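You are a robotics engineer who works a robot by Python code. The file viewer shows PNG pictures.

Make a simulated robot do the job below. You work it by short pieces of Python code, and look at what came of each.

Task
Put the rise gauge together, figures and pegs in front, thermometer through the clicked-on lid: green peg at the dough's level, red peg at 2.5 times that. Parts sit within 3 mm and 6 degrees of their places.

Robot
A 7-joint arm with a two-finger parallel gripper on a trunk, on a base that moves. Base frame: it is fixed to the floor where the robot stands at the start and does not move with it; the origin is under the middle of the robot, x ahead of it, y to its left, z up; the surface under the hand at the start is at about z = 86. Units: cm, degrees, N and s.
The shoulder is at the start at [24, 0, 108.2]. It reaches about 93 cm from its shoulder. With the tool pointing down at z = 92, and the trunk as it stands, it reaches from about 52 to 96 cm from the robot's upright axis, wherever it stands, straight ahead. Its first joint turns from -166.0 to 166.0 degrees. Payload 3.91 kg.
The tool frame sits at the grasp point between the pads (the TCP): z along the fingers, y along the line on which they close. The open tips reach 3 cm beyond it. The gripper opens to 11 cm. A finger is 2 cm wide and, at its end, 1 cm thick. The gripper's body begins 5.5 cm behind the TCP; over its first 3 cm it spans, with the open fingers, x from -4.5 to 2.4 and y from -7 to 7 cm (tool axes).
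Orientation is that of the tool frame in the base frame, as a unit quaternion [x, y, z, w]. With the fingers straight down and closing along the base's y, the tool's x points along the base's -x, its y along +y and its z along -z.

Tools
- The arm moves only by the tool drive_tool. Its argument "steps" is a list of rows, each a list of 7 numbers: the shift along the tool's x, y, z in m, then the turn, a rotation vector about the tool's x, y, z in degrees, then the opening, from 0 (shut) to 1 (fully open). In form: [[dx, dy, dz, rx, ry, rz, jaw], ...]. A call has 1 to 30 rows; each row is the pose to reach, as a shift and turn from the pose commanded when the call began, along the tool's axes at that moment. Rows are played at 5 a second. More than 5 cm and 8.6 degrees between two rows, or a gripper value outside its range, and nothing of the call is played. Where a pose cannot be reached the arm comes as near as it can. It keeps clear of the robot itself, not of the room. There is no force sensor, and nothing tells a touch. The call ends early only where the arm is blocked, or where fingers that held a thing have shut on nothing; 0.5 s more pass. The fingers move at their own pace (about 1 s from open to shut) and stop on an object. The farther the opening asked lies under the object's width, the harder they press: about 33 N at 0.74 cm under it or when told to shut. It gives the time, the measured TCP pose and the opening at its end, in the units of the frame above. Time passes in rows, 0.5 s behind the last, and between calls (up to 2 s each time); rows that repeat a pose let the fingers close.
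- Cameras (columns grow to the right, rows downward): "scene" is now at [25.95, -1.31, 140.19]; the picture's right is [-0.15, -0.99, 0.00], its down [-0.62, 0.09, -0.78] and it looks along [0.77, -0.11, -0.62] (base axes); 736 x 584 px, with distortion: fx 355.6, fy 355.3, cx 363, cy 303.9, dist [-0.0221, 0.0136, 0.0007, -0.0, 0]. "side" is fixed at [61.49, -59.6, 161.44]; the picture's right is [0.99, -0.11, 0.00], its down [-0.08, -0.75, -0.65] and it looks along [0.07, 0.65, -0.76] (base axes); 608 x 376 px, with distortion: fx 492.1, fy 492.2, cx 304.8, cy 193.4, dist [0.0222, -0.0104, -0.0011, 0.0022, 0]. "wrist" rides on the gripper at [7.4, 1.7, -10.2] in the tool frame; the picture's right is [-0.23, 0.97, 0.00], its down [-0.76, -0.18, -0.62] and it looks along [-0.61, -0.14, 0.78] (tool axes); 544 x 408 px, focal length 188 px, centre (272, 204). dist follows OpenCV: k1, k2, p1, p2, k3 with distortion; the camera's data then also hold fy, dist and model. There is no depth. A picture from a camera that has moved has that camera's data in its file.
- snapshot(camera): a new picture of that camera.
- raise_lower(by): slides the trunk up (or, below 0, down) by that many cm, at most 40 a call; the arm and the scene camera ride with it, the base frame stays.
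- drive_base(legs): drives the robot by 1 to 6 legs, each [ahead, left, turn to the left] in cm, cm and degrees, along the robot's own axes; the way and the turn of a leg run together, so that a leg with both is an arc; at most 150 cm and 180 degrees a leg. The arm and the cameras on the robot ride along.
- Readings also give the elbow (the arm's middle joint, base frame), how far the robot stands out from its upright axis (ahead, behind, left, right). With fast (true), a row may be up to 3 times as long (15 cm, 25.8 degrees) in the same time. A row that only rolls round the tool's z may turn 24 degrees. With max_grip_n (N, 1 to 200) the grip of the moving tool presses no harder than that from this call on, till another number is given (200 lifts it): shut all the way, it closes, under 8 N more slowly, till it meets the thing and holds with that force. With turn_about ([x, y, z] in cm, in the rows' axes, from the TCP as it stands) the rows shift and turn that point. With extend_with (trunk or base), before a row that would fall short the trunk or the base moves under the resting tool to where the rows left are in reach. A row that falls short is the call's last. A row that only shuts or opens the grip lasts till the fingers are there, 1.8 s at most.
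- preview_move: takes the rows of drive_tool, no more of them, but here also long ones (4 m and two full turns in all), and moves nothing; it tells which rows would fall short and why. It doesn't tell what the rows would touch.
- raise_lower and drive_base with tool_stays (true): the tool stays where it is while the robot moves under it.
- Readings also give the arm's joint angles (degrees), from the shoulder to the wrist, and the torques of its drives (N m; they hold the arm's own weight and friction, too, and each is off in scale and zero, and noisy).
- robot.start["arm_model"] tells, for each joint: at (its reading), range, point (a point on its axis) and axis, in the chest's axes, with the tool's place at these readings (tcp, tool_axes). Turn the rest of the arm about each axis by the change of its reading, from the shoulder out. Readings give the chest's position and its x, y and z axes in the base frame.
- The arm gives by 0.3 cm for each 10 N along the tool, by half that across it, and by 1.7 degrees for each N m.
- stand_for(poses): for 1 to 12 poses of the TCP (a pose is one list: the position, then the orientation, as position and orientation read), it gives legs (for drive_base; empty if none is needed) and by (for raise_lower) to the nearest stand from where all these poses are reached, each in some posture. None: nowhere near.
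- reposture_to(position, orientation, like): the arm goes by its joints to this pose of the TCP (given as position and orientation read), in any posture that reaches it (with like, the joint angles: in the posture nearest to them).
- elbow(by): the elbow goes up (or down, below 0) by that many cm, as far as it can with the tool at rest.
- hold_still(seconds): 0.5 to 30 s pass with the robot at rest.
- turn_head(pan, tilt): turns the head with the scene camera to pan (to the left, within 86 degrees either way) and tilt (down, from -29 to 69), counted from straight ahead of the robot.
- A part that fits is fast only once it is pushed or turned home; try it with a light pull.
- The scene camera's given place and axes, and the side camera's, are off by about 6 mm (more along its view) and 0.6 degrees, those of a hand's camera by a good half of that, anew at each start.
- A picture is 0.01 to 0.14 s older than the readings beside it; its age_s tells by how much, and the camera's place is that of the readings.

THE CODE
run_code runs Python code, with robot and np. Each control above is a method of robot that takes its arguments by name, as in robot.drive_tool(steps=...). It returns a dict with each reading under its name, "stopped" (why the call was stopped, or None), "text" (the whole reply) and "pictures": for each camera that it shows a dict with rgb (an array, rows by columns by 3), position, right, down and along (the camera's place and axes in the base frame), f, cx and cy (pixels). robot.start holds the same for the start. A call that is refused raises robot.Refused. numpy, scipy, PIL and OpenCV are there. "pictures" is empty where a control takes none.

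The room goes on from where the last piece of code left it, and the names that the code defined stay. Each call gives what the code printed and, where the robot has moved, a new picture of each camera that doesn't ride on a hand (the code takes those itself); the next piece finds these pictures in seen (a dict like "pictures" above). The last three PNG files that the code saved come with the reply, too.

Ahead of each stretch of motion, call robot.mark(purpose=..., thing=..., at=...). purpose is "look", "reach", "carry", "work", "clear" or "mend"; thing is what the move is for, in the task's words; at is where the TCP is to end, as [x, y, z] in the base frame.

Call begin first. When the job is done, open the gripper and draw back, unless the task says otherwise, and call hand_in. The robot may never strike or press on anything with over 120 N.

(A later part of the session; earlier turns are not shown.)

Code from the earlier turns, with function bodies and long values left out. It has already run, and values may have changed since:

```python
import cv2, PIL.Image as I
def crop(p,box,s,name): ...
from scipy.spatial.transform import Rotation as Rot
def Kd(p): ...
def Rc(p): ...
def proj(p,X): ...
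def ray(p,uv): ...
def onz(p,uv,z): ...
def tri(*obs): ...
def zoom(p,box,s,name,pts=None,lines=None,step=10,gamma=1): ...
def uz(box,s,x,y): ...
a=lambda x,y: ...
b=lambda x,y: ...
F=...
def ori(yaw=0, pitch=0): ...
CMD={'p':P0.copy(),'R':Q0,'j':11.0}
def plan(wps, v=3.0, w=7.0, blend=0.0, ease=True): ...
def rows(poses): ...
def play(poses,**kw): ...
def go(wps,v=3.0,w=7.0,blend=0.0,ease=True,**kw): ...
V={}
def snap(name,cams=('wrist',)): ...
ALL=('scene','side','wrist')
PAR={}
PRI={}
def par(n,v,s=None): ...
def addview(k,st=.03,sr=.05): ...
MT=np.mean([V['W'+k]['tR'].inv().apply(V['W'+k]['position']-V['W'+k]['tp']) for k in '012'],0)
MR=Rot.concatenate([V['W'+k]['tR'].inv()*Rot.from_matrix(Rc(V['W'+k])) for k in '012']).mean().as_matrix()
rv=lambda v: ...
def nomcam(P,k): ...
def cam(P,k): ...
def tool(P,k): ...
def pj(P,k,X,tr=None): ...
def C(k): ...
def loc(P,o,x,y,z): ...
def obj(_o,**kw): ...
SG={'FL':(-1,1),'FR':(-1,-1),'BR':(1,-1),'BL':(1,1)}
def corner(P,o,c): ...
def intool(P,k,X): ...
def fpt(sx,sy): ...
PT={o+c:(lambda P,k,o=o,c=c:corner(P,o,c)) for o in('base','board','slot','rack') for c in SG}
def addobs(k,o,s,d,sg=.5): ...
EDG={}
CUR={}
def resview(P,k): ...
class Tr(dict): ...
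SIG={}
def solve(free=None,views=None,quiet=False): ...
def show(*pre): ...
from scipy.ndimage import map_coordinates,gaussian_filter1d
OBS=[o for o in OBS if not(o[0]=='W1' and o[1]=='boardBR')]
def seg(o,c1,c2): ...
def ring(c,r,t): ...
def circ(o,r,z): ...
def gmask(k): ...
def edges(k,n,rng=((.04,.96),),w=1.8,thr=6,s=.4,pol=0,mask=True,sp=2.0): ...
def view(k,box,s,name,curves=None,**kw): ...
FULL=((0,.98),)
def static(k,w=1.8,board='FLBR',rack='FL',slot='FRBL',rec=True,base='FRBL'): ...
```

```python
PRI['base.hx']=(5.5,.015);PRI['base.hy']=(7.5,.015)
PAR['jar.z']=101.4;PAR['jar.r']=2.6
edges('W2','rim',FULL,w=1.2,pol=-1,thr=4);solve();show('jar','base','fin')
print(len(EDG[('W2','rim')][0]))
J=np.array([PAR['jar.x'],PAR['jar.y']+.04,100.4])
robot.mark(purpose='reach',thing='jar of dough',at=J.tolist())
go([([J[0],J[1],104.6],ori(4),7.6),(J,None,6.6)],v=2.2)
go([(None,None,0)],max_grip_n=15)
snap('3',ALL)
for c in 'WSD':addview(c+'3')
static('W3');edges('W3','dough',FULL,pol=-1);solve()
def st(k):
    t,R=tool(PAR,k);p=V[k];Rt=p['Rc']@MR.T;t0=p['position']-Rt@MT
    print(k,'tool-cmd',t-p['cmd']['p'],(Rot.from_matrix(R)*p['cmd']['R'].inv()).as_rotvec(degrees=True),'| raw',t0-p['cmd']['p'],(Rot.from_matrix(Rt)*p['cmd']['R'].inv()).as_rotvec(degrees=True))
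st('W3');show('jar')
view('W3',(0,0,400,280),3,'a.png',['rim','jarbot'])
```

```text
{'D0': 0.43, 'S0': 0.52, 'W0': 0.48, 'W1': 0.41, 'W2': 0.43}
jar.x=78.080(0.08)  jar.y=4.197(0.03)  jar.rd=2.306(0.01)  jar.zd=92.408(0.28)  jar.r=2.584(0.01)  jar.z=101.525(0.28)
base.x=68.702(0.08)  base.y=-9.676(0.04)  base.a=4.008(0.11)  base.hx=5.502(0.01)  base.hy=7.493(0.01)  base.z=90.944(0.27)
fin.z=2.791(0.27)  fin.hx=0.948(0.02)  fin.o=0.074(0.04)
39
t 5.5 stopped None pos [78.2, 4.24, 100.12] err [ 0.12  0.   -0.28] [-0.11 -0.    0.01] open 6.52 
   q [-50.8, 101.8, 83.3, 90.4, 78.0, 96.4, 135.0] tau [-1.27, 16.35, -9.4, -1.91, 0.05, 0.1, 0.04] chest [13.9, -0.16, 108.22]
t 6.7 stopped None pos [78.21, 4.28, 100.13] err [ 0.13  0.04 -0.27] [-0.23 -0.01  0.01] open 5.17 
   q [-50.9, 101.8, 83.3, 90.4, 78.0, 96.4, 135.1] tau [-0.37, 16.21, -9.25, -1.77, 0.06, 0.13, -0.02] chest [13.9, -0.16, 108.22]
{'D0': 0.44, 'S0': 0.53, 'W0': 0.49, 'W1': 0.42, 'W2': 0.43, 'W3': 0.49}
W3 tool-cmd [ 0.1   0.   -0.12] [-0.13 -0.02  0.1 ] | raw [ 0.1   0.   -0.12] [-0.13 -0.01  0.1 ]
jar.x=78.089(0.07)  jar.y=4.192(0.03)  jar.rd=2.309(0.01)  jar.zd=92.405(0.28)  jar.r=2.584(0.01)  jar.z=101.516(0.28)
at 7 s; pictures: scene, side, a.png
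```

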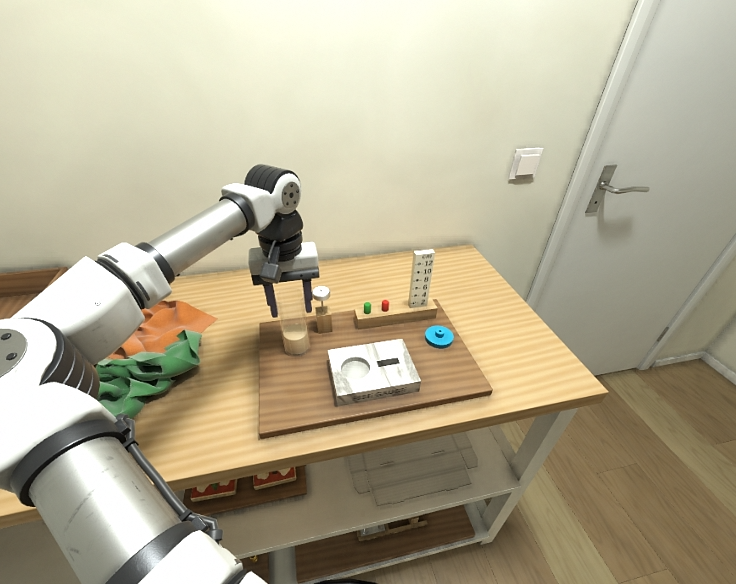

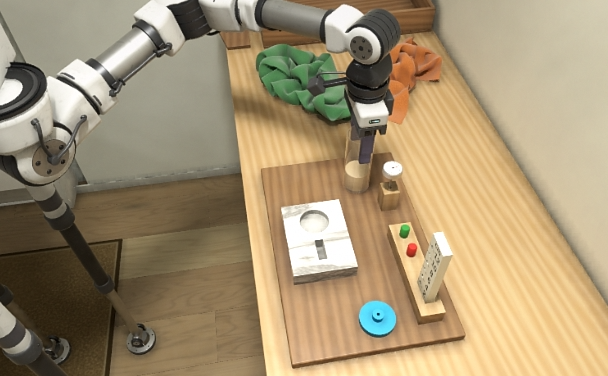

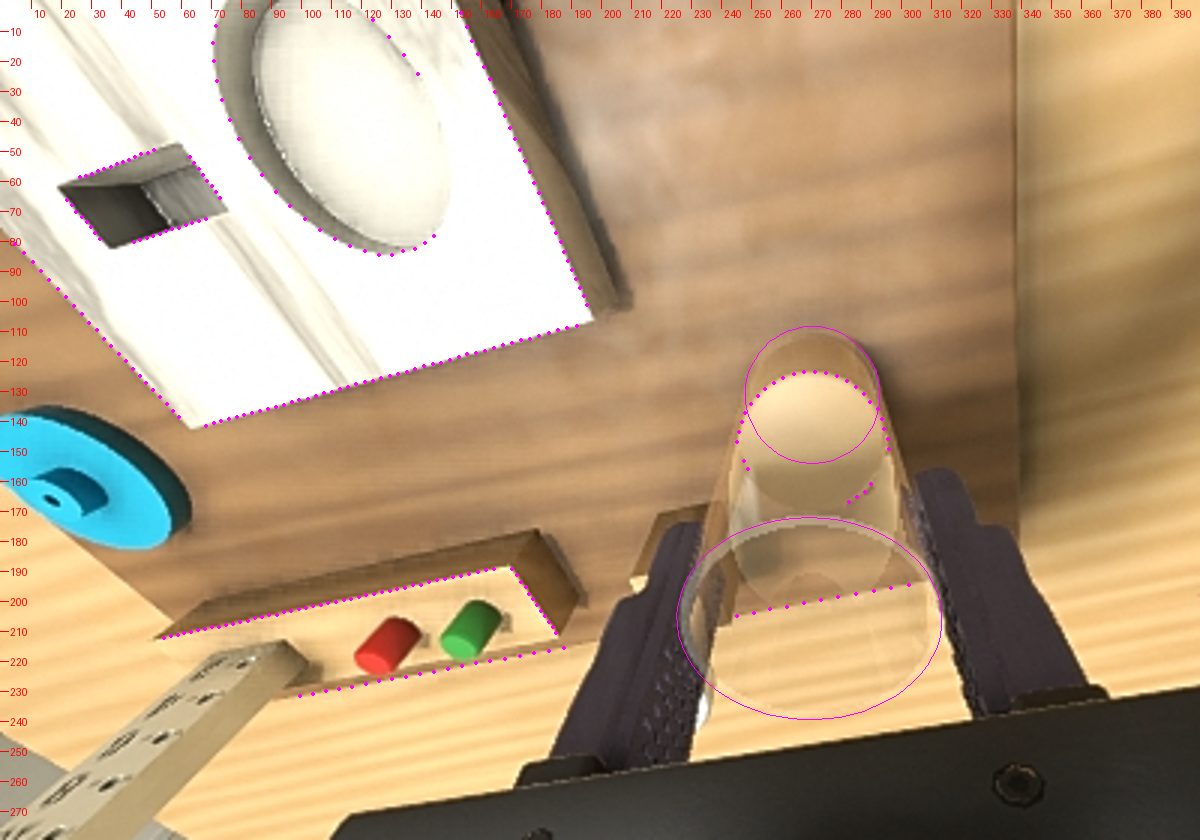

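```python
RC=loc(PAR,'base',PAR['rec.x'],PAR['rec.y'],PAR['base.z'])[0];print(RC)
t3,R3=tool(PAR,'W3');JH=(np.array([PAR['jar.x'],PAR['jar.y'],PAR['board.z']])-t3)@R3;print(JH)
robot.mark(purpose='carry',thing='jar of dough',at=[RC[0]+.05,RC[1],102.1])
go([([78.0,4.1,105.3],None,None),([RC[0]+.05,RC[1]+.03,105.6],None,None),([RC[0]+.05,RC[1]+.03,104.1],None,None)],v=2.6,blend=.7)
def look(n,cams=ALL):
    snap(n,cams)
    for c in cams: addview({'wrist':'W','scene':'S','side':'D'}[c]+n)
    st('W'+n)
look('4')
t,R=tool(PAR,'W4');print('jar bottom',t+R@JH-RC)
def held(n,k0):
    def f(P,k,t):
        a,A=tool(P,k0);return intool(P,k,(CUR[n](P,k0,t)-a)@A)
    return f
for n in('rim','jarbot','dough'):CUR['h'+n]=held(n,'W3')
view('W4',(150,50,370,260),6,'a.png',['hrim','hjarbot','hdough','rec','baseF','baseL','baseB','slotF','slotB','slotL','slotR'])
view('W4',(150,50,370,260),6,'b.png')
view('D4',(275,150,355,250),10,'c.png',['hjarbot','hdough'])
```

```text
[68.49 -6.5  90.95]
[ 0.1  -0.02 12.42]
t 9.1 stopped None pos [68.57, -6.52, 103.95] err [ 0.03 -0.05 -0.15] [-0.23 -0.01  0.01] open 5.17 
   q [-49.2, 107.4, 77.7, 108.5, 69.5, 95.5, 113.7] tau [-0.96, 13.5, -9.38, -2.59, 0.02, 0.01, 0.04] chest [13.92, -0.16, 108.24]
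W4 tool-cmd [-0.11  0.01 -0.13] [-0.03  0.04  0.1 ] | raw [-0.11  0.01 -0.13] [-0.03  0.04  0.1 ]
jar bottom [-0.17  0.02  0.61]
at 9 s; pictures: scene, side, a.png, b.png, c.png
```

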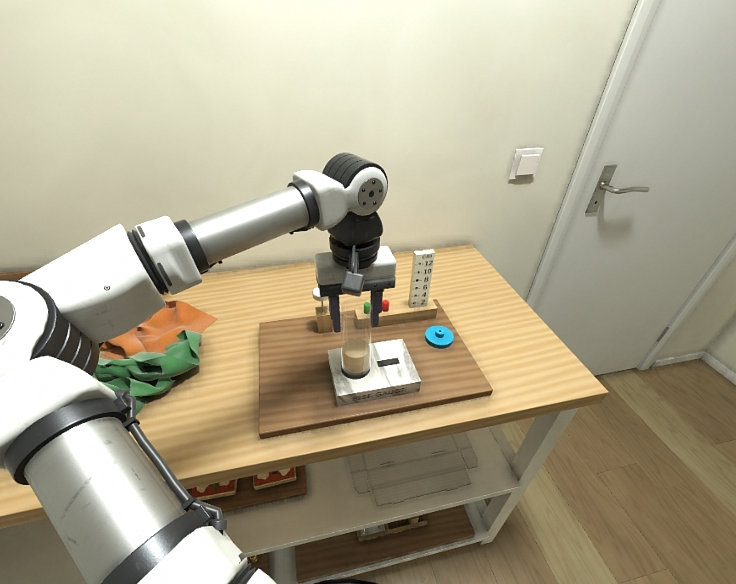

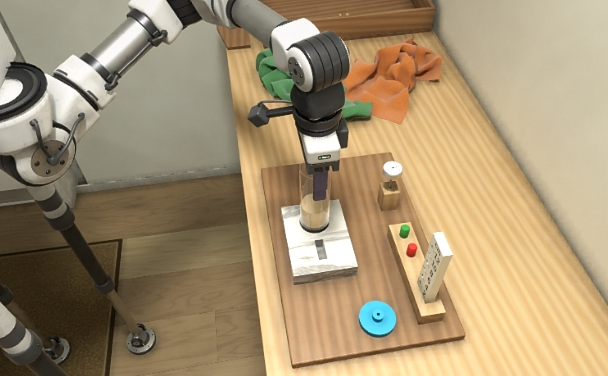

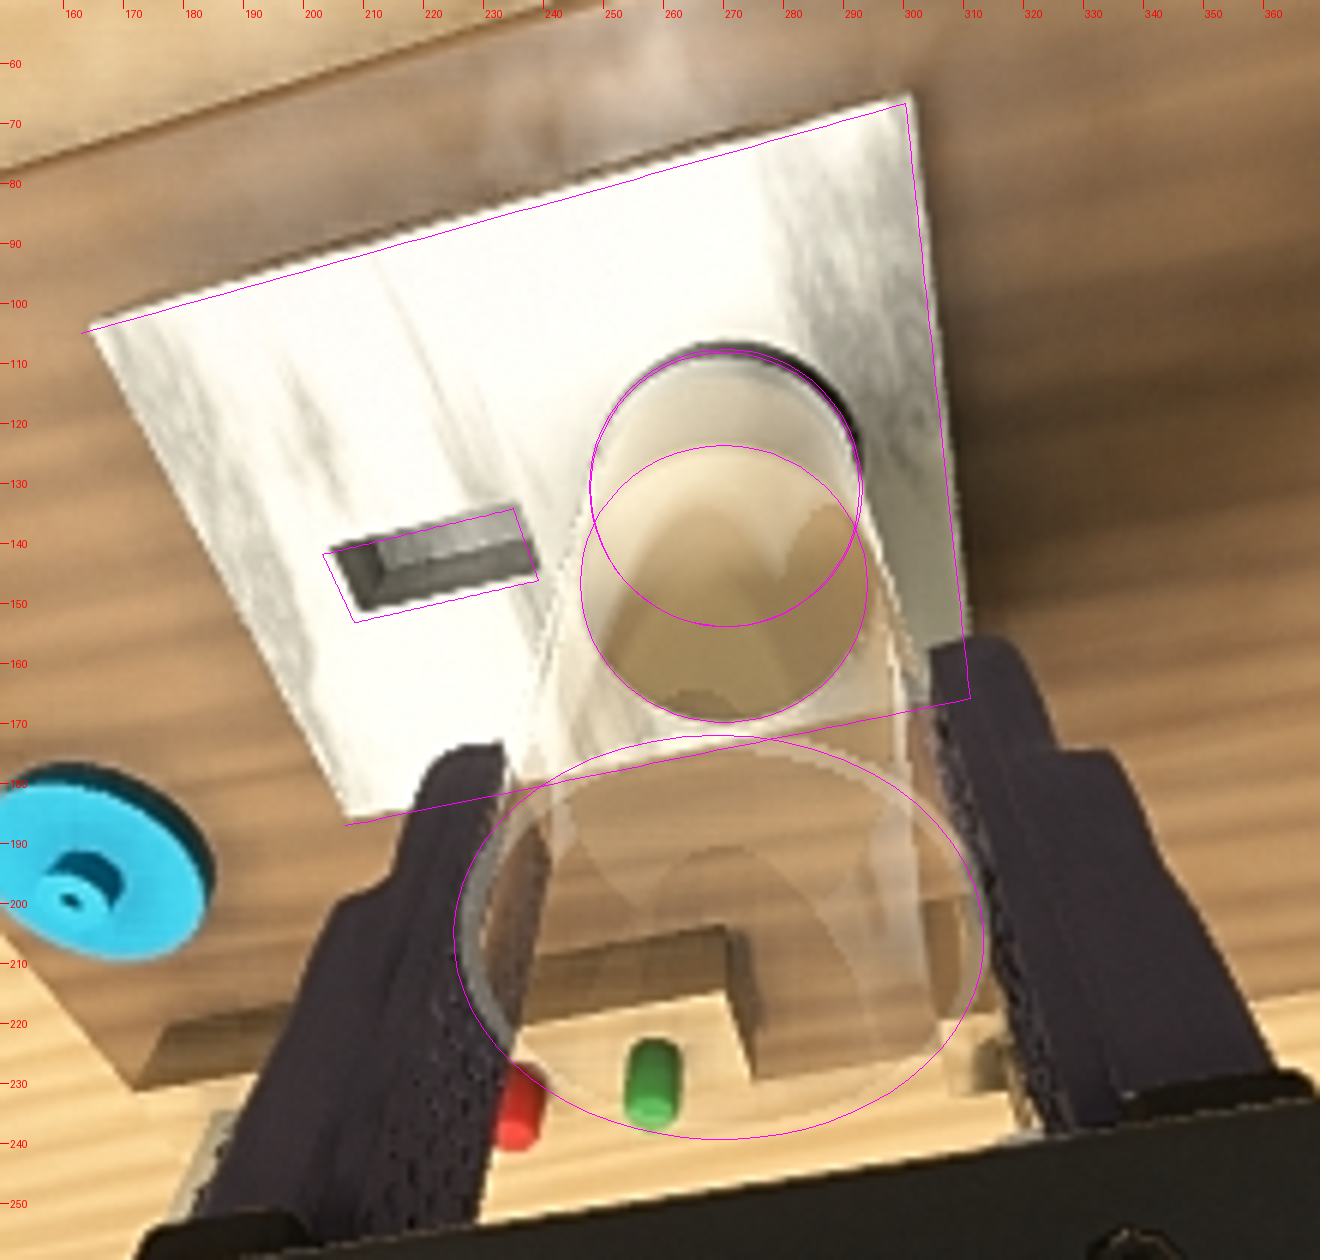

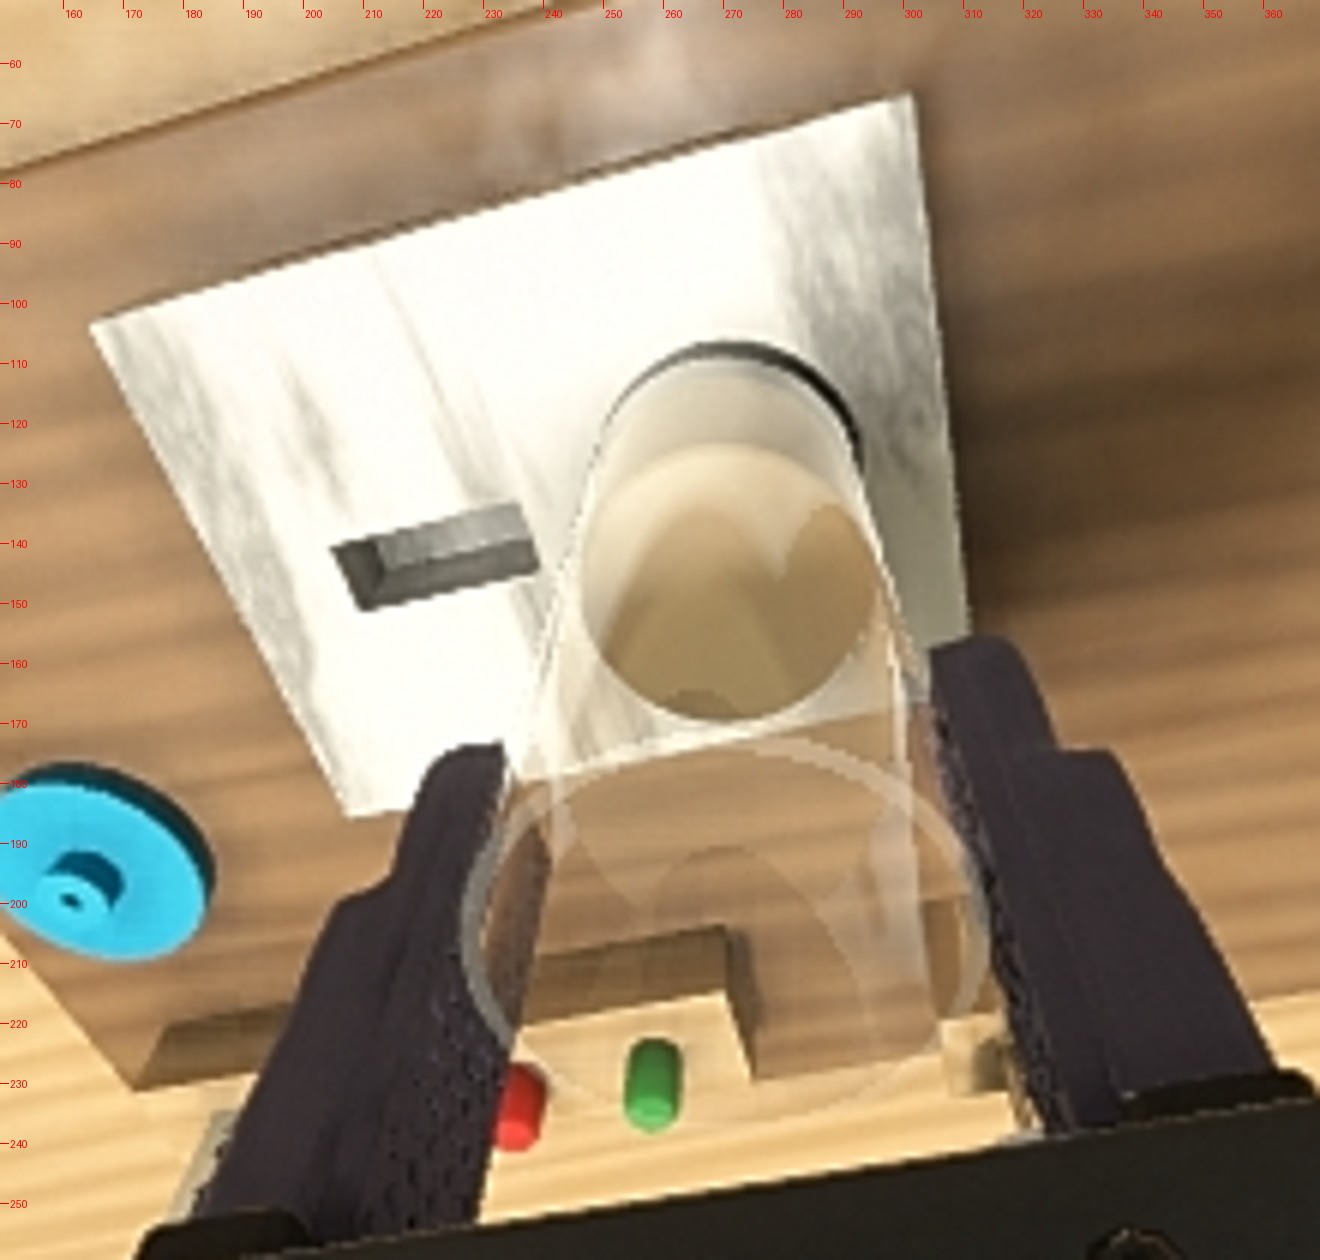

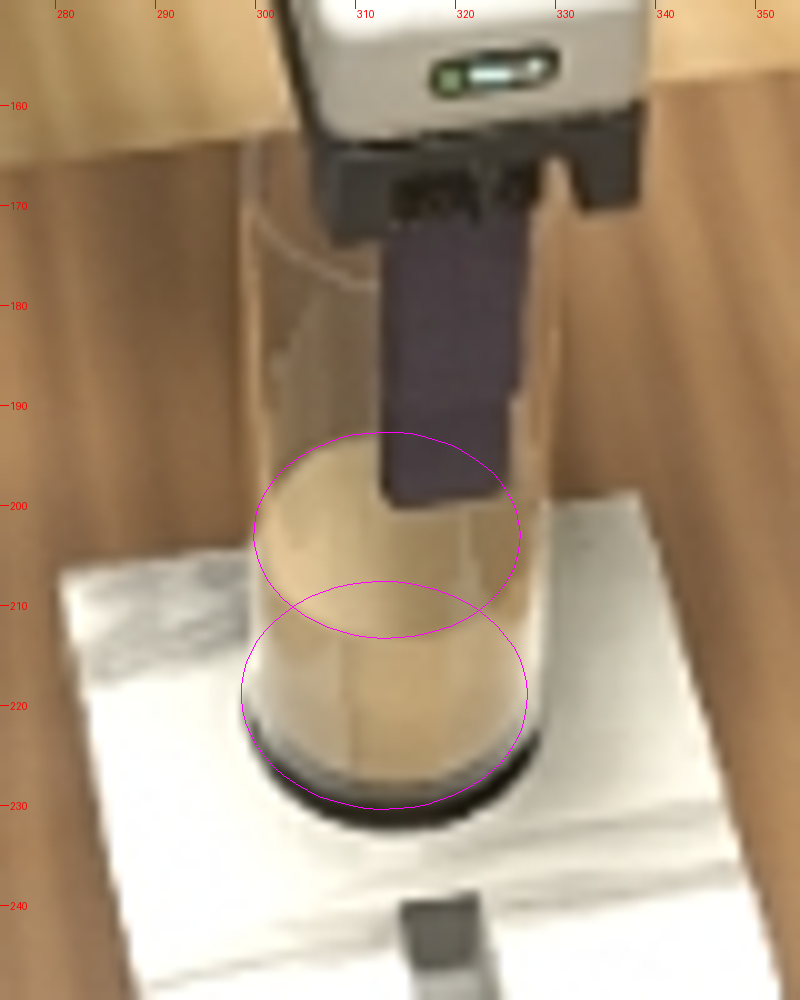

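```python
def remount():
    global MT,MR
    ks=[k for k in V if k[0]=='W']
    MT=np.mean([V[k]['tR'].inv().apply(V[k]['position']-V[k]['tp']) for k in ks],0);MT=np.clip(MT,np.array([7.4,1.7,-10.2])-.04,np.array([7.4,1.7,-10.2])+.04)
    MR=Rot.concatenate([V[k]['tR'].inv()*Rot.from_matrix(Rc(V[k])) for k in ks]).mean().as_matrix()
    for k in ks:
        p=V[k];Rt=Rot.from_matrix(p['Rc']@MR.T);t0=p['position']-Rt.apply(MT)
        Rm=Rot.concatenate([Rt,p['tR']]).mean();tm=(t0+p['tp'])/2
        dt=tm+Rm.apply(MT)-p['position'];dr=(Rm*Rt.inv()).as_rotvec(degrees=True)
        for i in range(3):PRI[f'{k}_t{i}']=(dt[i],.05);PRI[f'{k}_r{i}']=(dr[i],.07)
remount()
static('W4',w=2.5);solve();static('W4');solve();st('W4')
obj('hj',x=(JH[0],.2),y=(JH[1],.2))
CUR['hd2']=lambda P,k,t:CUR['hdough'](P,k,t)+tool(P,k)[1]@np.array([P['hj.x']-JH[0],P['hj.y']-JH[1],0])
edges('W4','hd2',((-.25,.2),),pol=1,thr=5);edges('W4','hd2',((-.3,.25),),pol=1,thr=5);solve();show('hj','jar','base','rec','fin','Wt','Wr')
RC=loc(PAR,'base',PAR['rec.x'],PAR['rec.y'],PAR['base.z'])[0]
tt=np.arange(4)/4
print(RC,CUR['hjarbot'](PAR,'W4',tt).mean(0)-RC,CUR['hd2'](PAR,'W4',tt).mean(0)-RC)
for k in '01234':st('W'+k)
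PAR['rec.d']=1.2
view('W4',(190,80,330,260),7,'a.png',['hrim','hjarbot','hd2','rec']);view('W3',(0,0,200,150),6,'b.png',['recbot'])
```

```text
{'D0': 0.43, 'S0': 0.52, 'W0': 0.5, 'W1': 0.41, 'W2': 0.43, 'W3': 0.49, 'W4': 0.74}
{'D0': 0.43, 'S0': 0.52, 'W0': 0.5, 'W1': 0.41, 'W2': 0.43, 'W3': 0.48, 'W4': 0.45}
W4 tool-cmd [-0.02 -0.06 -0.09] [-0.18 -0.02  0.04] | raw [-0.13  0.02 -0.16] [-0.09  0.03  0.06]
{'D0': 0.43, 'S0': 0.52, 'W0': 0.51, 'W1': 0.41, 'W2': 0.43, 'W3': 0.48, 'W4': 0.61}
hj.x=0.094(0.02)  hj.y=-0.019(0.02)
jar.x=78.095(0.07)  jar.y=4.206(0.03)  jar.rd=2.316(0.01)  jar.zd=92.368(0.28)  jar.r=2.588(0.01)  jar.z=101.464(0.28)
base.x=68.696(0.08)  base.y=-9.657(0.04)  base.a=3.913(0.11)  base.hx=5.502(0.01)  base.hy=7.495(0.01)  base.z=90.899(0.27)
rec.x=-0.003(0.01)  rec.y=3.201(0.01)  rec.r=2.686(0.01)  rec.d=1.000(0.00)
fin.z=2.749(0.27)  fin.hx=0.947(0.02)  fin.o=0.066(0.04)
Wt0=0.023(0.02)  Wt1=-0.114(0.17)  Wt2=0.517(0.22)
Wr0=-0.379(0.08)  Wr1=0.164(0.08)  Wr2=0.096(0.09)
[68.47 -6.46 90.9 ] [-0.06 -0.1   0.73] [-0.05 -0.11  5.3 ]
W0 tool-cmd [ 0.   -0.   -0.06] [-0.    0.04  0.03] | raw [ 0.02 -0.04 -0.05] [-0.07  0.   -0.02]
W1 tool-cmd [ 0.1   0.   -0.22] [-0.23  0.34  0.04] | raw [ 0.1   0.01 -0.3 ] [-0.3   0.34 -0.01]
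W2 tool-cmd [-0.01 -0.08 -0.12] [-0.06  0.34 -0.07] | raw [-0.03 -0.08 -0.03] [-0.06  0.32 -0.01]
W3 tool-cmd [ 0.11  0.03 -0.21] [-0.22 -0.04  0.05] | raw [ 0.09  0.01 -0.15] [-0.19 -0.02  0.06]
W4 tool-cmd [-0.02 -0.05 -0.09] [-0.18 -0.02  0.04] | raw [-0.13  0.02 -0.16] [-0.09  0.03  0.06]
at 9 s; pictures: a.png, b.png
```

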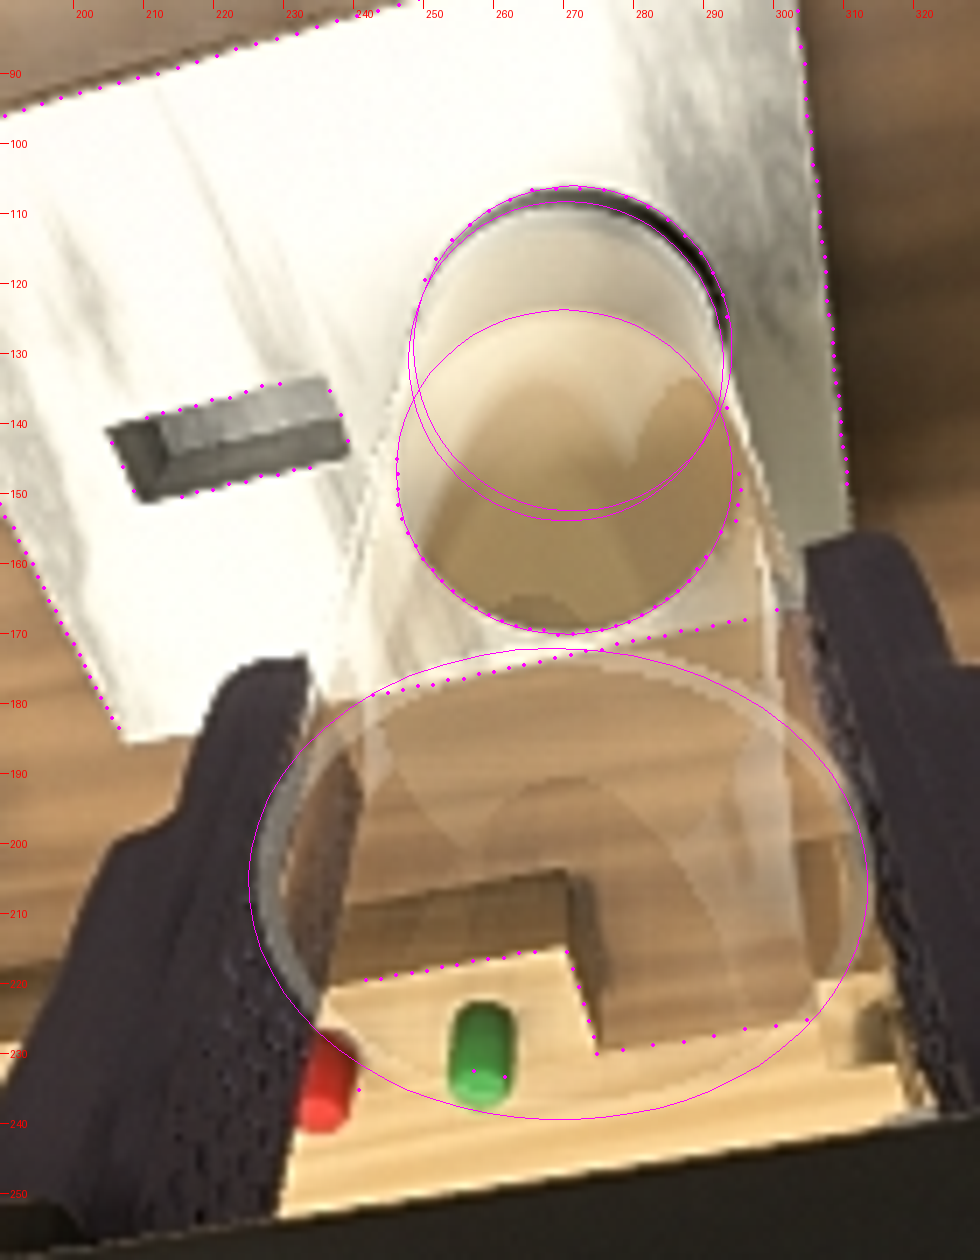

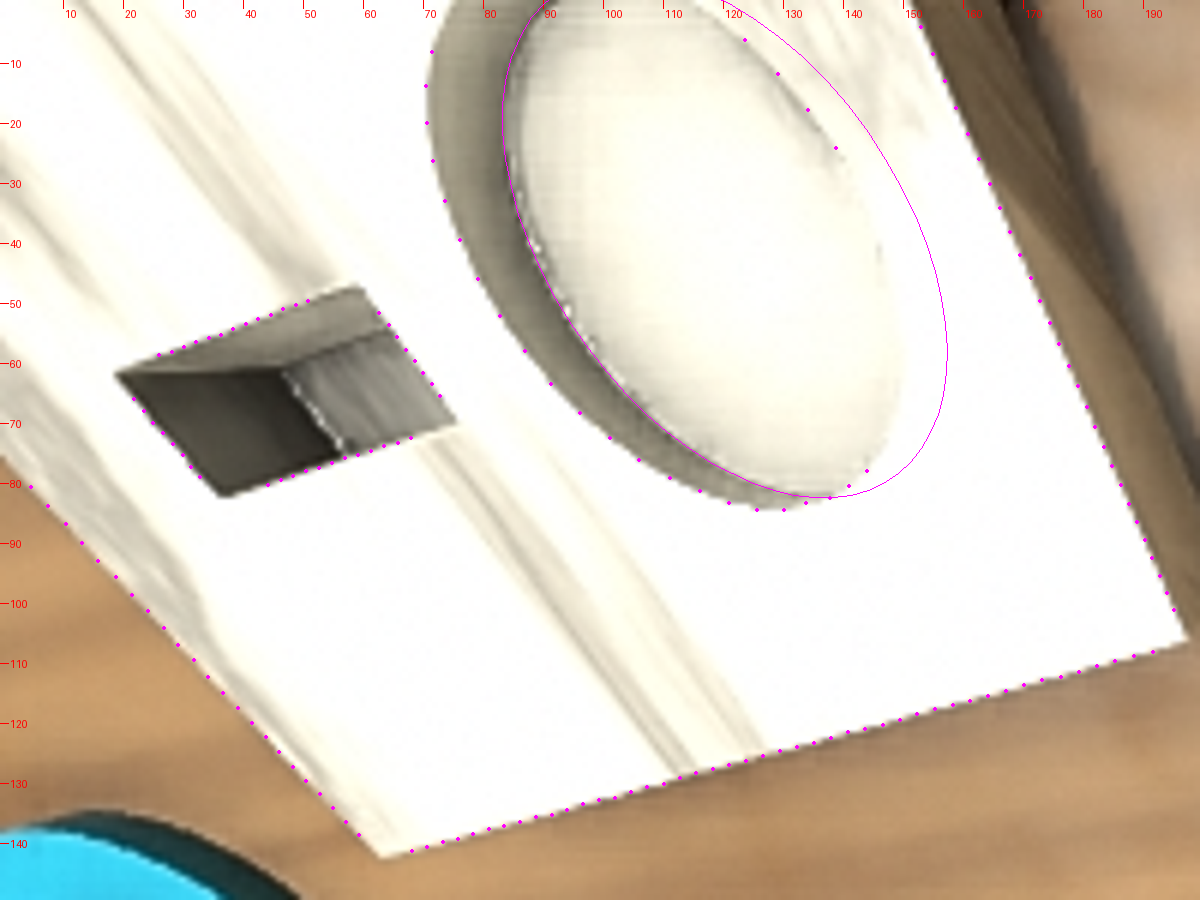

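```python
def fit(n,w=2.5,**kw):
    k='W'+n;remount()
    for i in range(3):
        for c in 'tr':PAR[f'{k}_{c}{i}']=PRI[f'{k}_{c}{i}'][0]
    static(k,w=w,**kw);solve([k+'_'],[k],True);static(k,w=1.5,**kw);solve([k+'_'],[k]);st(k)
p=CMD['p']+[.05,.08,0]
go([(p-[0,0,.35],None,None),(p-[0,0,1.25],None,None)],v=.5)
look('5');fit('5',rec=False)
print(CUR['hjarbot'](PAR,'W5',tt).mean(0)-RC)
view('W5',(190,80,330,260),6,'a.png',['hrim','hjarbot','hd2','rec']);view('D5',(275,150,355,250),10,'c.png',['hjarbot','hdough'])
for d in(2.3,2.4,2.5,2.6):print(d,pj(PAR,'W3',corner(PAR,'slot','FR')-[0,0,d]),uz((0,0),6,281,370))
```

```text
t 10.2 stopped None pos [68.56, -6.32, 102.8] err [-0.03  0.07 -0.05] [-0.11 -0.    0.01] open 5.17 
   q [-49.4, 106.5, 78.8, 109.2, 70.7, 94.7, 113.7] tau [0.12, 13.48, -9.12, -2.83, 0.12, -0.06, -0.07] chest [13.9, -0.16, 108.25]
W5 tool-cmd [-0.08 -0.05 -0.16] [-0.06 -0.08  0.02] | raw [-0.08 -0.05 -0.16] [-0.06 -0.08  0.02]
{'W5': 0.4}
W5 tool-cmd [ 0.01  0.03 -0.08] [-0.06 -0.07  0.02] | raw [-0.08 -0.04 -0.16] [-0.07 -0.07  0.02]
[ 0.05  0.09 -0.51]
2.3 [[44.56 60.4 ]] (46.333333333333336, 61.166666666666664)
2.4 [[45.59 60.36]] (46.333333333333336, 61.166666666666664)
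2.5 [[46.62 60.32]] (46.333333333333336, 61.166666666666664)
2.6 [[47.64 60.28]] (46.333333333333336, 61.166666666666664)
at 10 s; pictures: scene, side, a.png, c.png
```

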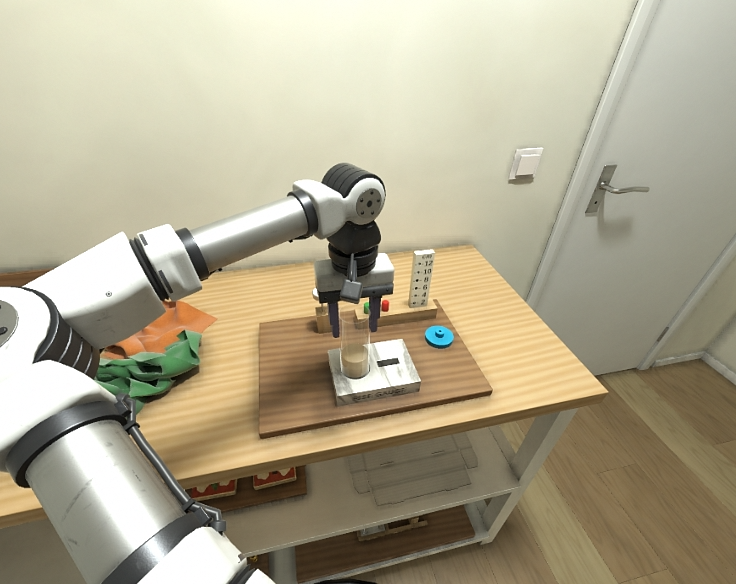

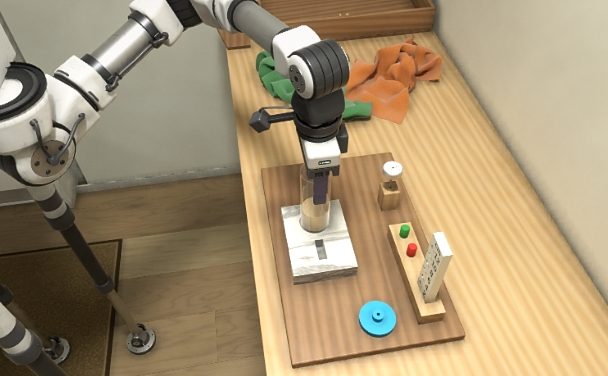

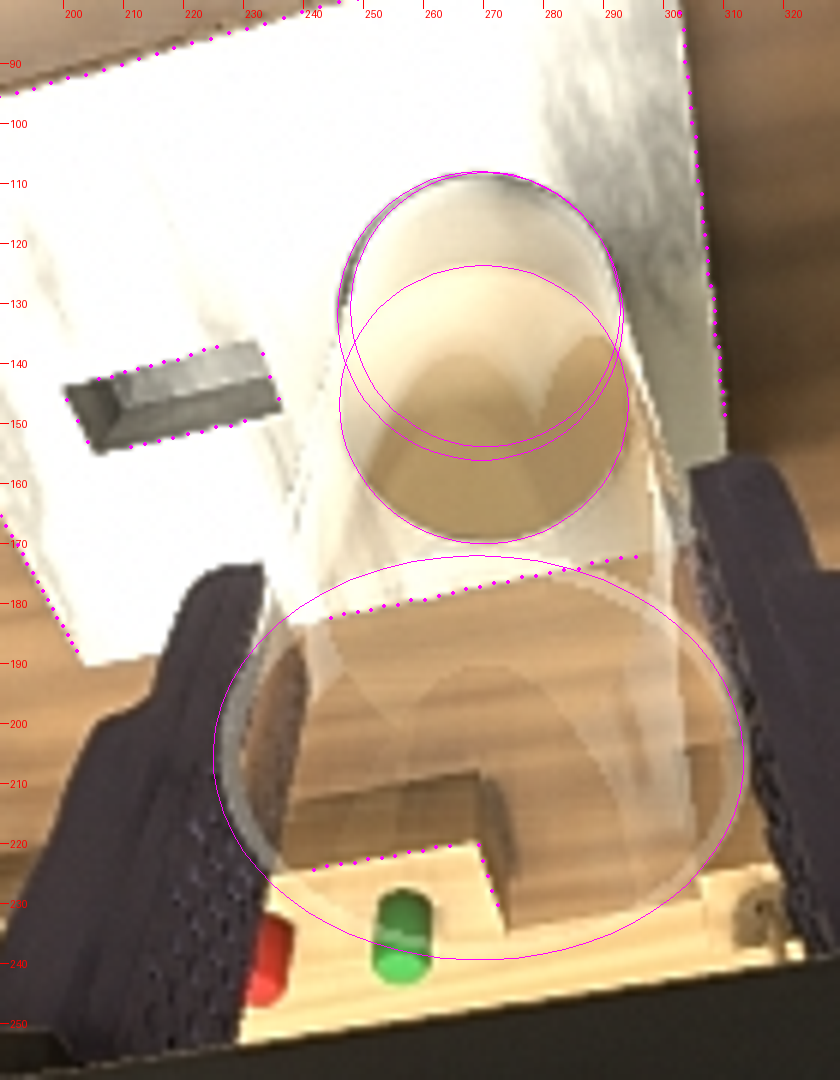

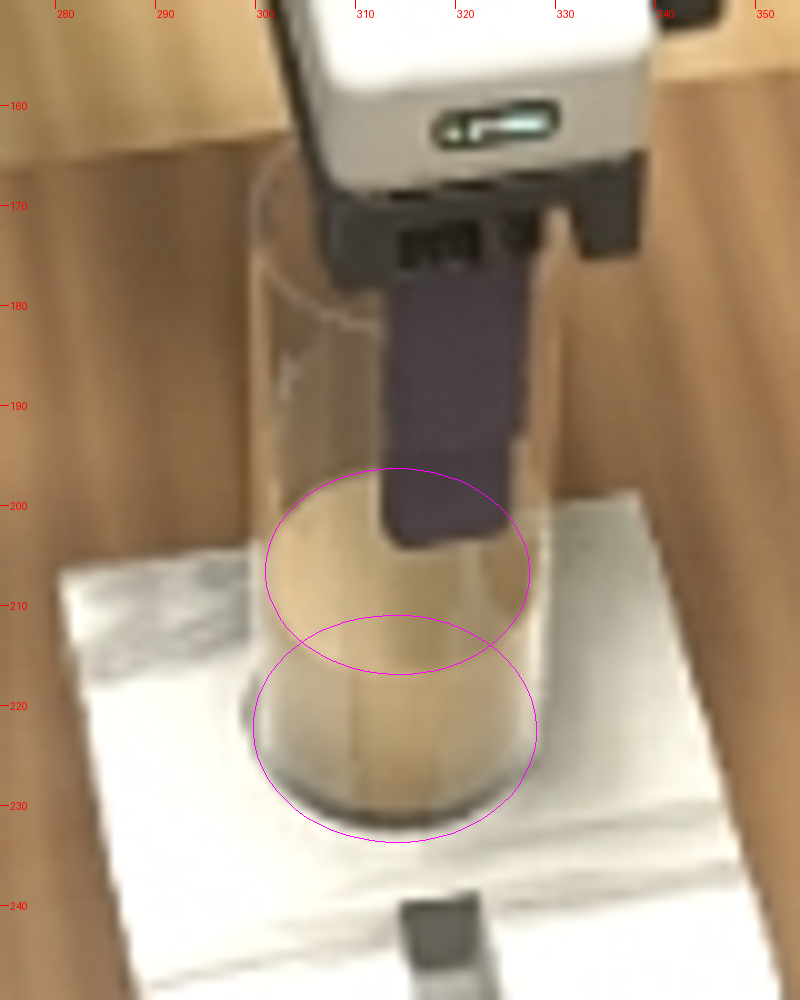

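```python
go([(CMD['p']+[-.03,-.05,-1.2],None,None)],v=.6)
look('6');fit('6',rec=False)
print(CUR['hjarbot'](PAR,'W6',tt).mean(0)-RC)
view('W6',(190,80,330,260),6,'a.png',['hrim','hjarbot','hd2','rec'])
# scale model: origin at the centre of its top face
obj('sc',x=84.55,y=-22.6,z=104.45,a=(4,1.5),rx=(0,1),ry=(0,1));obj('scd',hx=(.7,.1),hy=(2,.1),L=(16,.5),hy0=(.9,.3),h12=(2.5,.5))
def body(o):
    return lambda P,k:(np.array([P[o+'.x'],P[o+'.y'],P[o+'.z']]),rv([0,0,P[o+'.a']])@rv([P[o+'.rx'],P[o+'.ry'],0]))
def scalecurves(o,B):
    def cp(P,k,c,z):
        t,R=B(P,k);z=np.atleast_1d(z);return t+np.c_[0*z+SG[c][0]*P['scd.hx'],0*z+SG[c][1]*P['scd.hy'],-z]@R.T
    for c in SG:
        CUR[o+'V'+c]=lambda P,k,t,c=c:cp(P,k,c,t*16)
        PT[o+'T'+c]=lambda P,k,c=c:cp(P,k,c,0.)
    for n,(c1,c2) in {'F':('FL','FR'),'R':('FR','BR'),'B':('BR','BL'),'L':('BL','FL')}.items():
        CUR[o+'T'+n]=lambda P,k,t,c1=c1,c2=c2:cp(P,k,c1,0.)*(1-t[:,None])+cp(P,k,c2,0.)*t[:,None]
        CUR[o+'B'+n]=lambda P,k,t,c1=c1,c2=c2:cp(P,k,c1,P['scd.L'])*(1-t[:,None])+cp(P,k,c2,P['scd.L'])*t[:,None]
    for h in(2,4,6,8,10,12):
        def hp(P,k,h=h):
            t,R=B(P,k);return (t+R@np.array([-P['scd.hx'],P['scd.hy0'],-P['scd.h12']-(12-h)]))[None]
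        PT[f'{o}H{h}']=hp
scalecurves('sc',body('sc'))
for c in SG: OBS+=[('S0','scT'+c,F['scT'+c][0],.7),('D0','scT'+c,F['scT'+c][1],.7)]
addobs('W2',(0,0),4,{'scTFL':(156,1039),'scTBL':(201,1071),'scTBR':(84,1091),'scTFR':(26,1061)})
solve(['sc']);show('sc')
view('W2',(0,170,150,290),8,'b.png',['scVFL','scVFR','scVBL','scTF','scTB']);view('W6',(0,150,300,330),4,'c.png',['scVFL','scVFR','scVBL','scTF','scTB'])
```

```text
t 11.2 stopped None pos [68.54, -6.35, 101.96] err [-0.02  0.09  0.31] [ 0.01 -0.23 -0.1 ] open 5.17 
   q [-49.3, 106.0, 79.6, 109.7, 71.5, 94.0, 113.5] tau [-0.54, 10.92, -4.52, -0.94, 0.11, -0.14, 0.01] chest [13.97, 0.04, 108.36]
W6 tool-cmd [0.02 0.02 0.43] [-0.   -0.15  0.07] | raw [0.02 0.02 0.43] [-0.   -0.15  0.07]
{'W6': 0.36}
W6 tool-cmd [0.02 0.06 0.41] [ 0.01 -0.21  0.01] | raw [0.02 0.03 0.43] [-0.   -0.16  0.04]
[ 0.05  0.07 -1.22]
{'D0': 0.43, 'S0': 0.53, 'W2': 0.45}
sc.x=84.659(0.03)  sc.y=-22.646(0.04)  sc.z=104.513(0.03)  sc.a=3.373(0.66)  sc.rx=-0.311(0.57)  sc.ry=-0.213(0.87)  scd.hx=0.691(0.02)  scd.hy=2.028(0.03)  scd.L=16.000(0.00)  scd.hy0=0.900(0.00)  scd.h12=2.500(0.00)
at 11 s; pictures: scene, side, a.png, b.png, c.png
```

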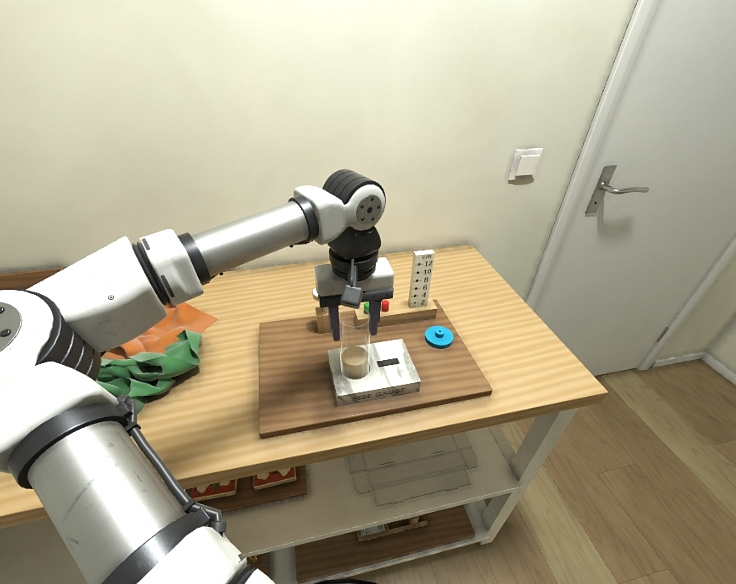

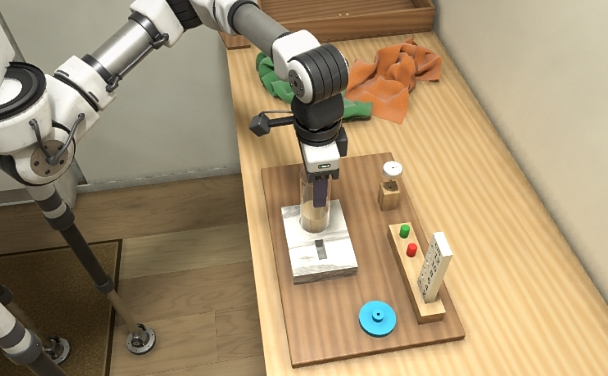

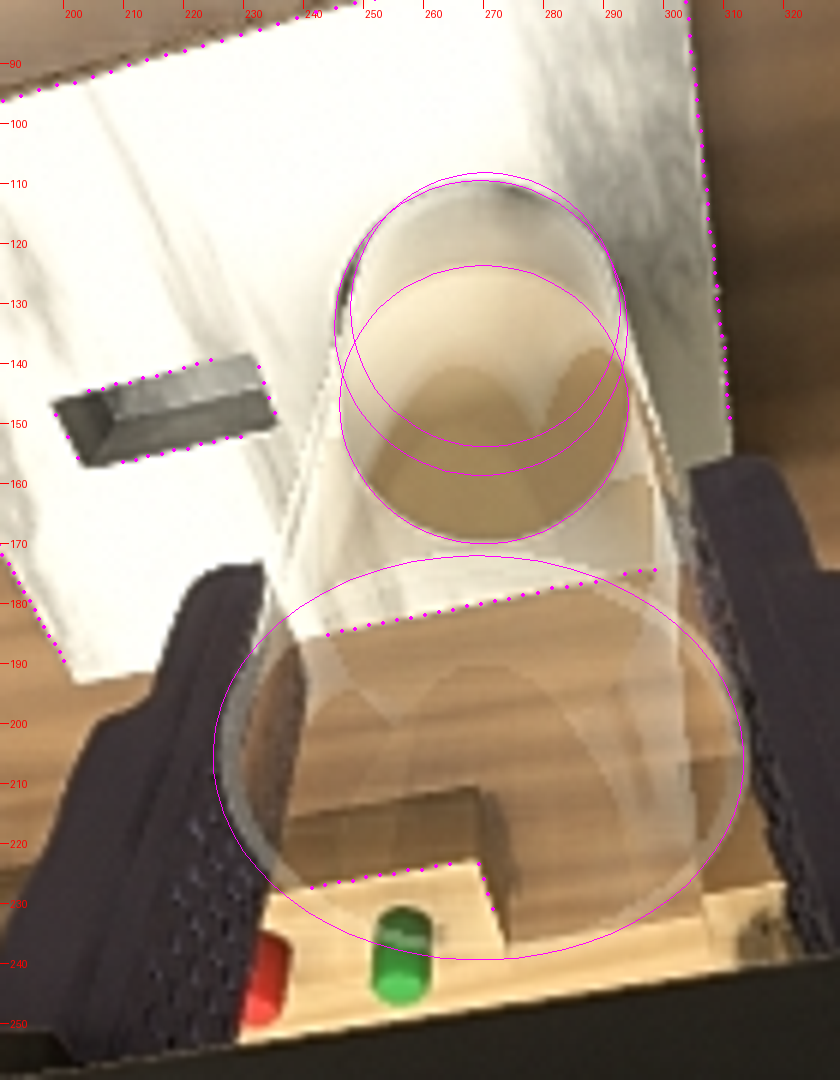

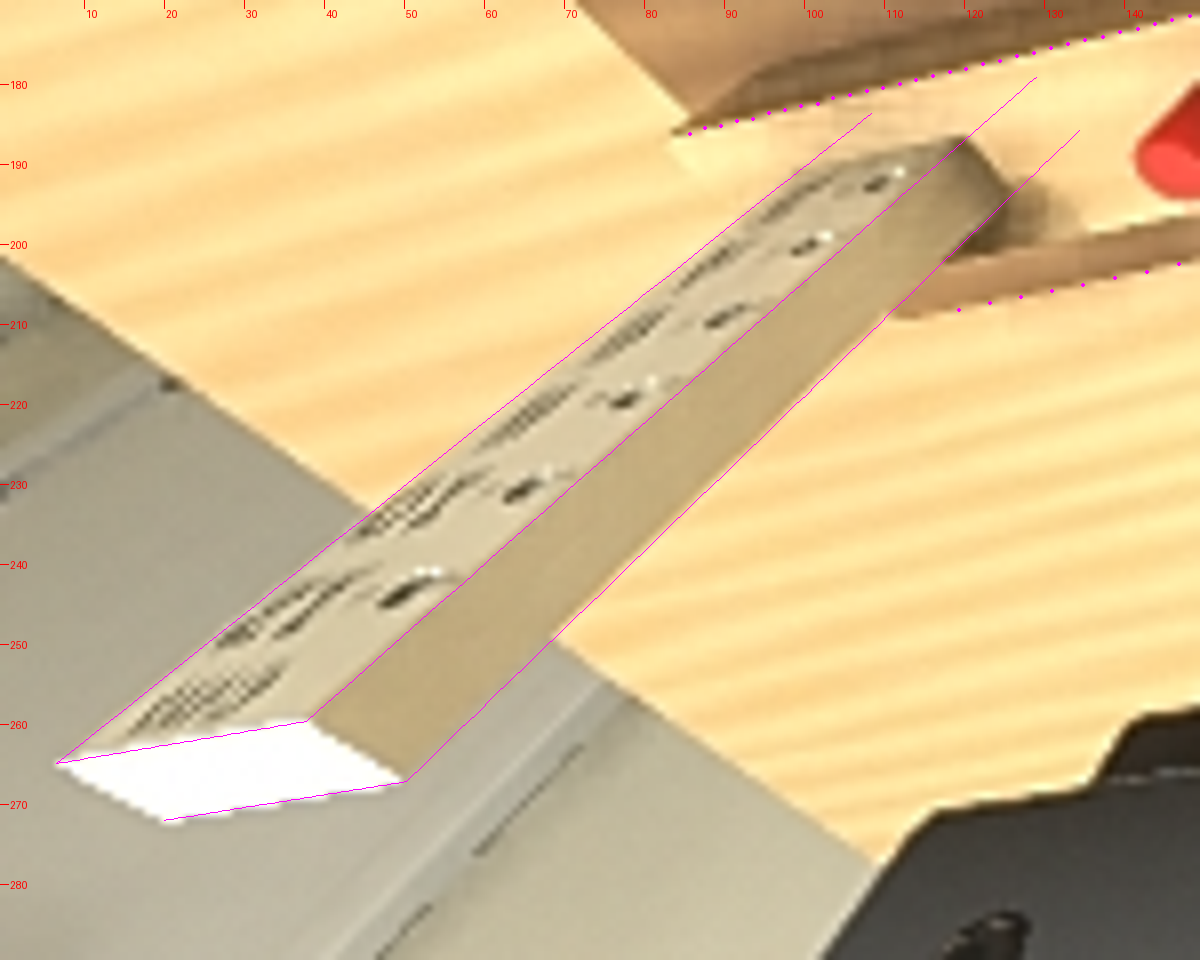

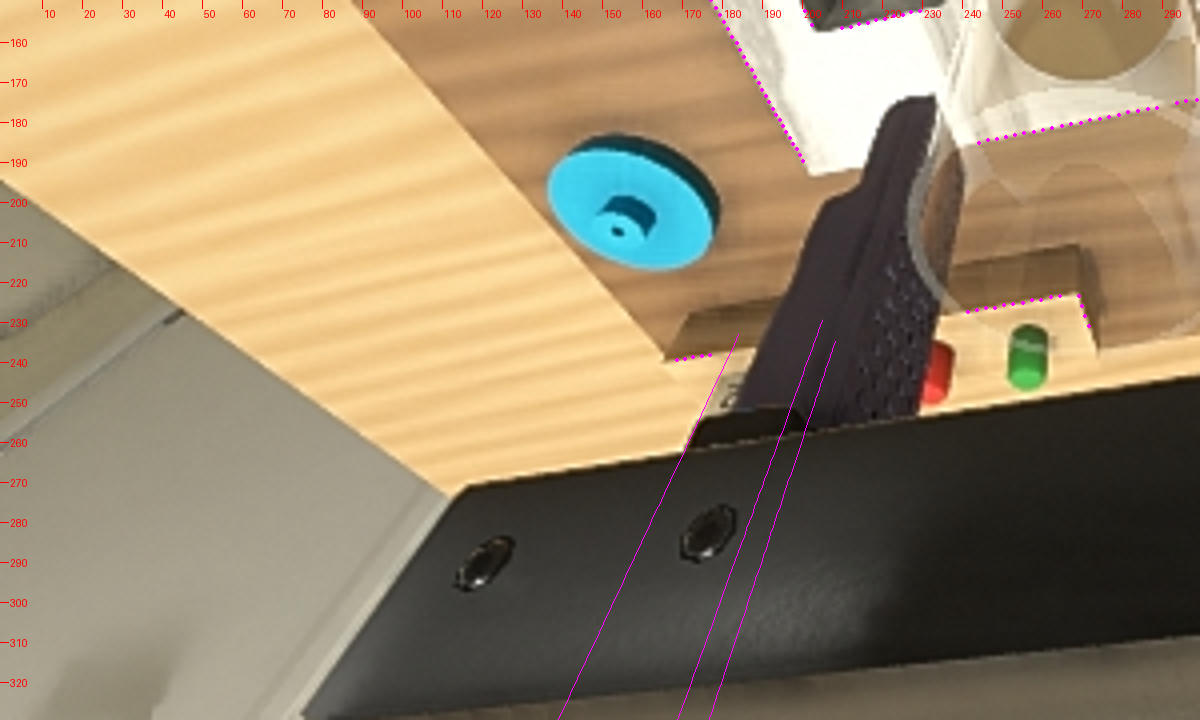

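```python
p=CMD['p'].copy()
robot.mark(purpose='clear',thing='jar of dough',at=[p[0],p[1],108.5])
play([(p+[0,0,.4],CMD['R'],6.6),(p+[0,0,.5],CMD['R'],6.6)])
robot.mark(purpose='reach',thing='scale with the figures',at=[84.66,-22.65,104.4])
go([([p[0],p[1],109.0],None,6.6),([74,-11.8,110.3],None,6.3),([84.6,-22.6,109.2],ori(3.9),5.6)],v=3.2,blend=.6)
look('7');fit('7',rec=False,rack='FLR')
view('W7',(150,0,544,280),3,'a.png',['scVFL','scVFR','scTF','scTB']);view('W7',(210,80,330,200),9,'b.png',['scVFL','scVFR','scTF','scTB'])
```

```text
t 12.1 stopped None pos [68.55, -6.34, 101.89] err [-0.01  0.1  -0.26] [ 0.   -0.11  0.01] open 6.57 
   q [-49.4, 106.0, 79.5, 109.8, 71.5, 94.0, 113.4] tau [-0.91, 13.2, -9.15, -2.28, 0.1, -0.03, 0.0] chest [14.04, 0.02, 108.26]
t 14.8 stopped None pos [84.72, -22.39, 109.14] err [ 0.12  0.21 -0.06] [-0.11 -0.    0.11] open 5.58 
   q [-6.2, 109.6, 88.4, 50.2, 75.6, 103.4, 129.9] tau [-0.82, 20.67, -6.95, -1.4, 0.09, -0.05, -0.03] chest [14.03, 0.03, 108.28]
W7 tool-cmd [0.01 0.04 0.  ] [-0.12 -0.    0.11] | raw [0.01 0.04 0.  ] [-0.12 -0.    0.11]
{'W7': 0.48}
W7 tool-cmd [ 0.13  0.09 -0.  ] [-0.17 -0.04  0.15] | raw [ 0.01  0.06 -0.01] [-0.12 -0.    0.11]
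at 15 s; pictures: scene, side, a.png, b.png
```

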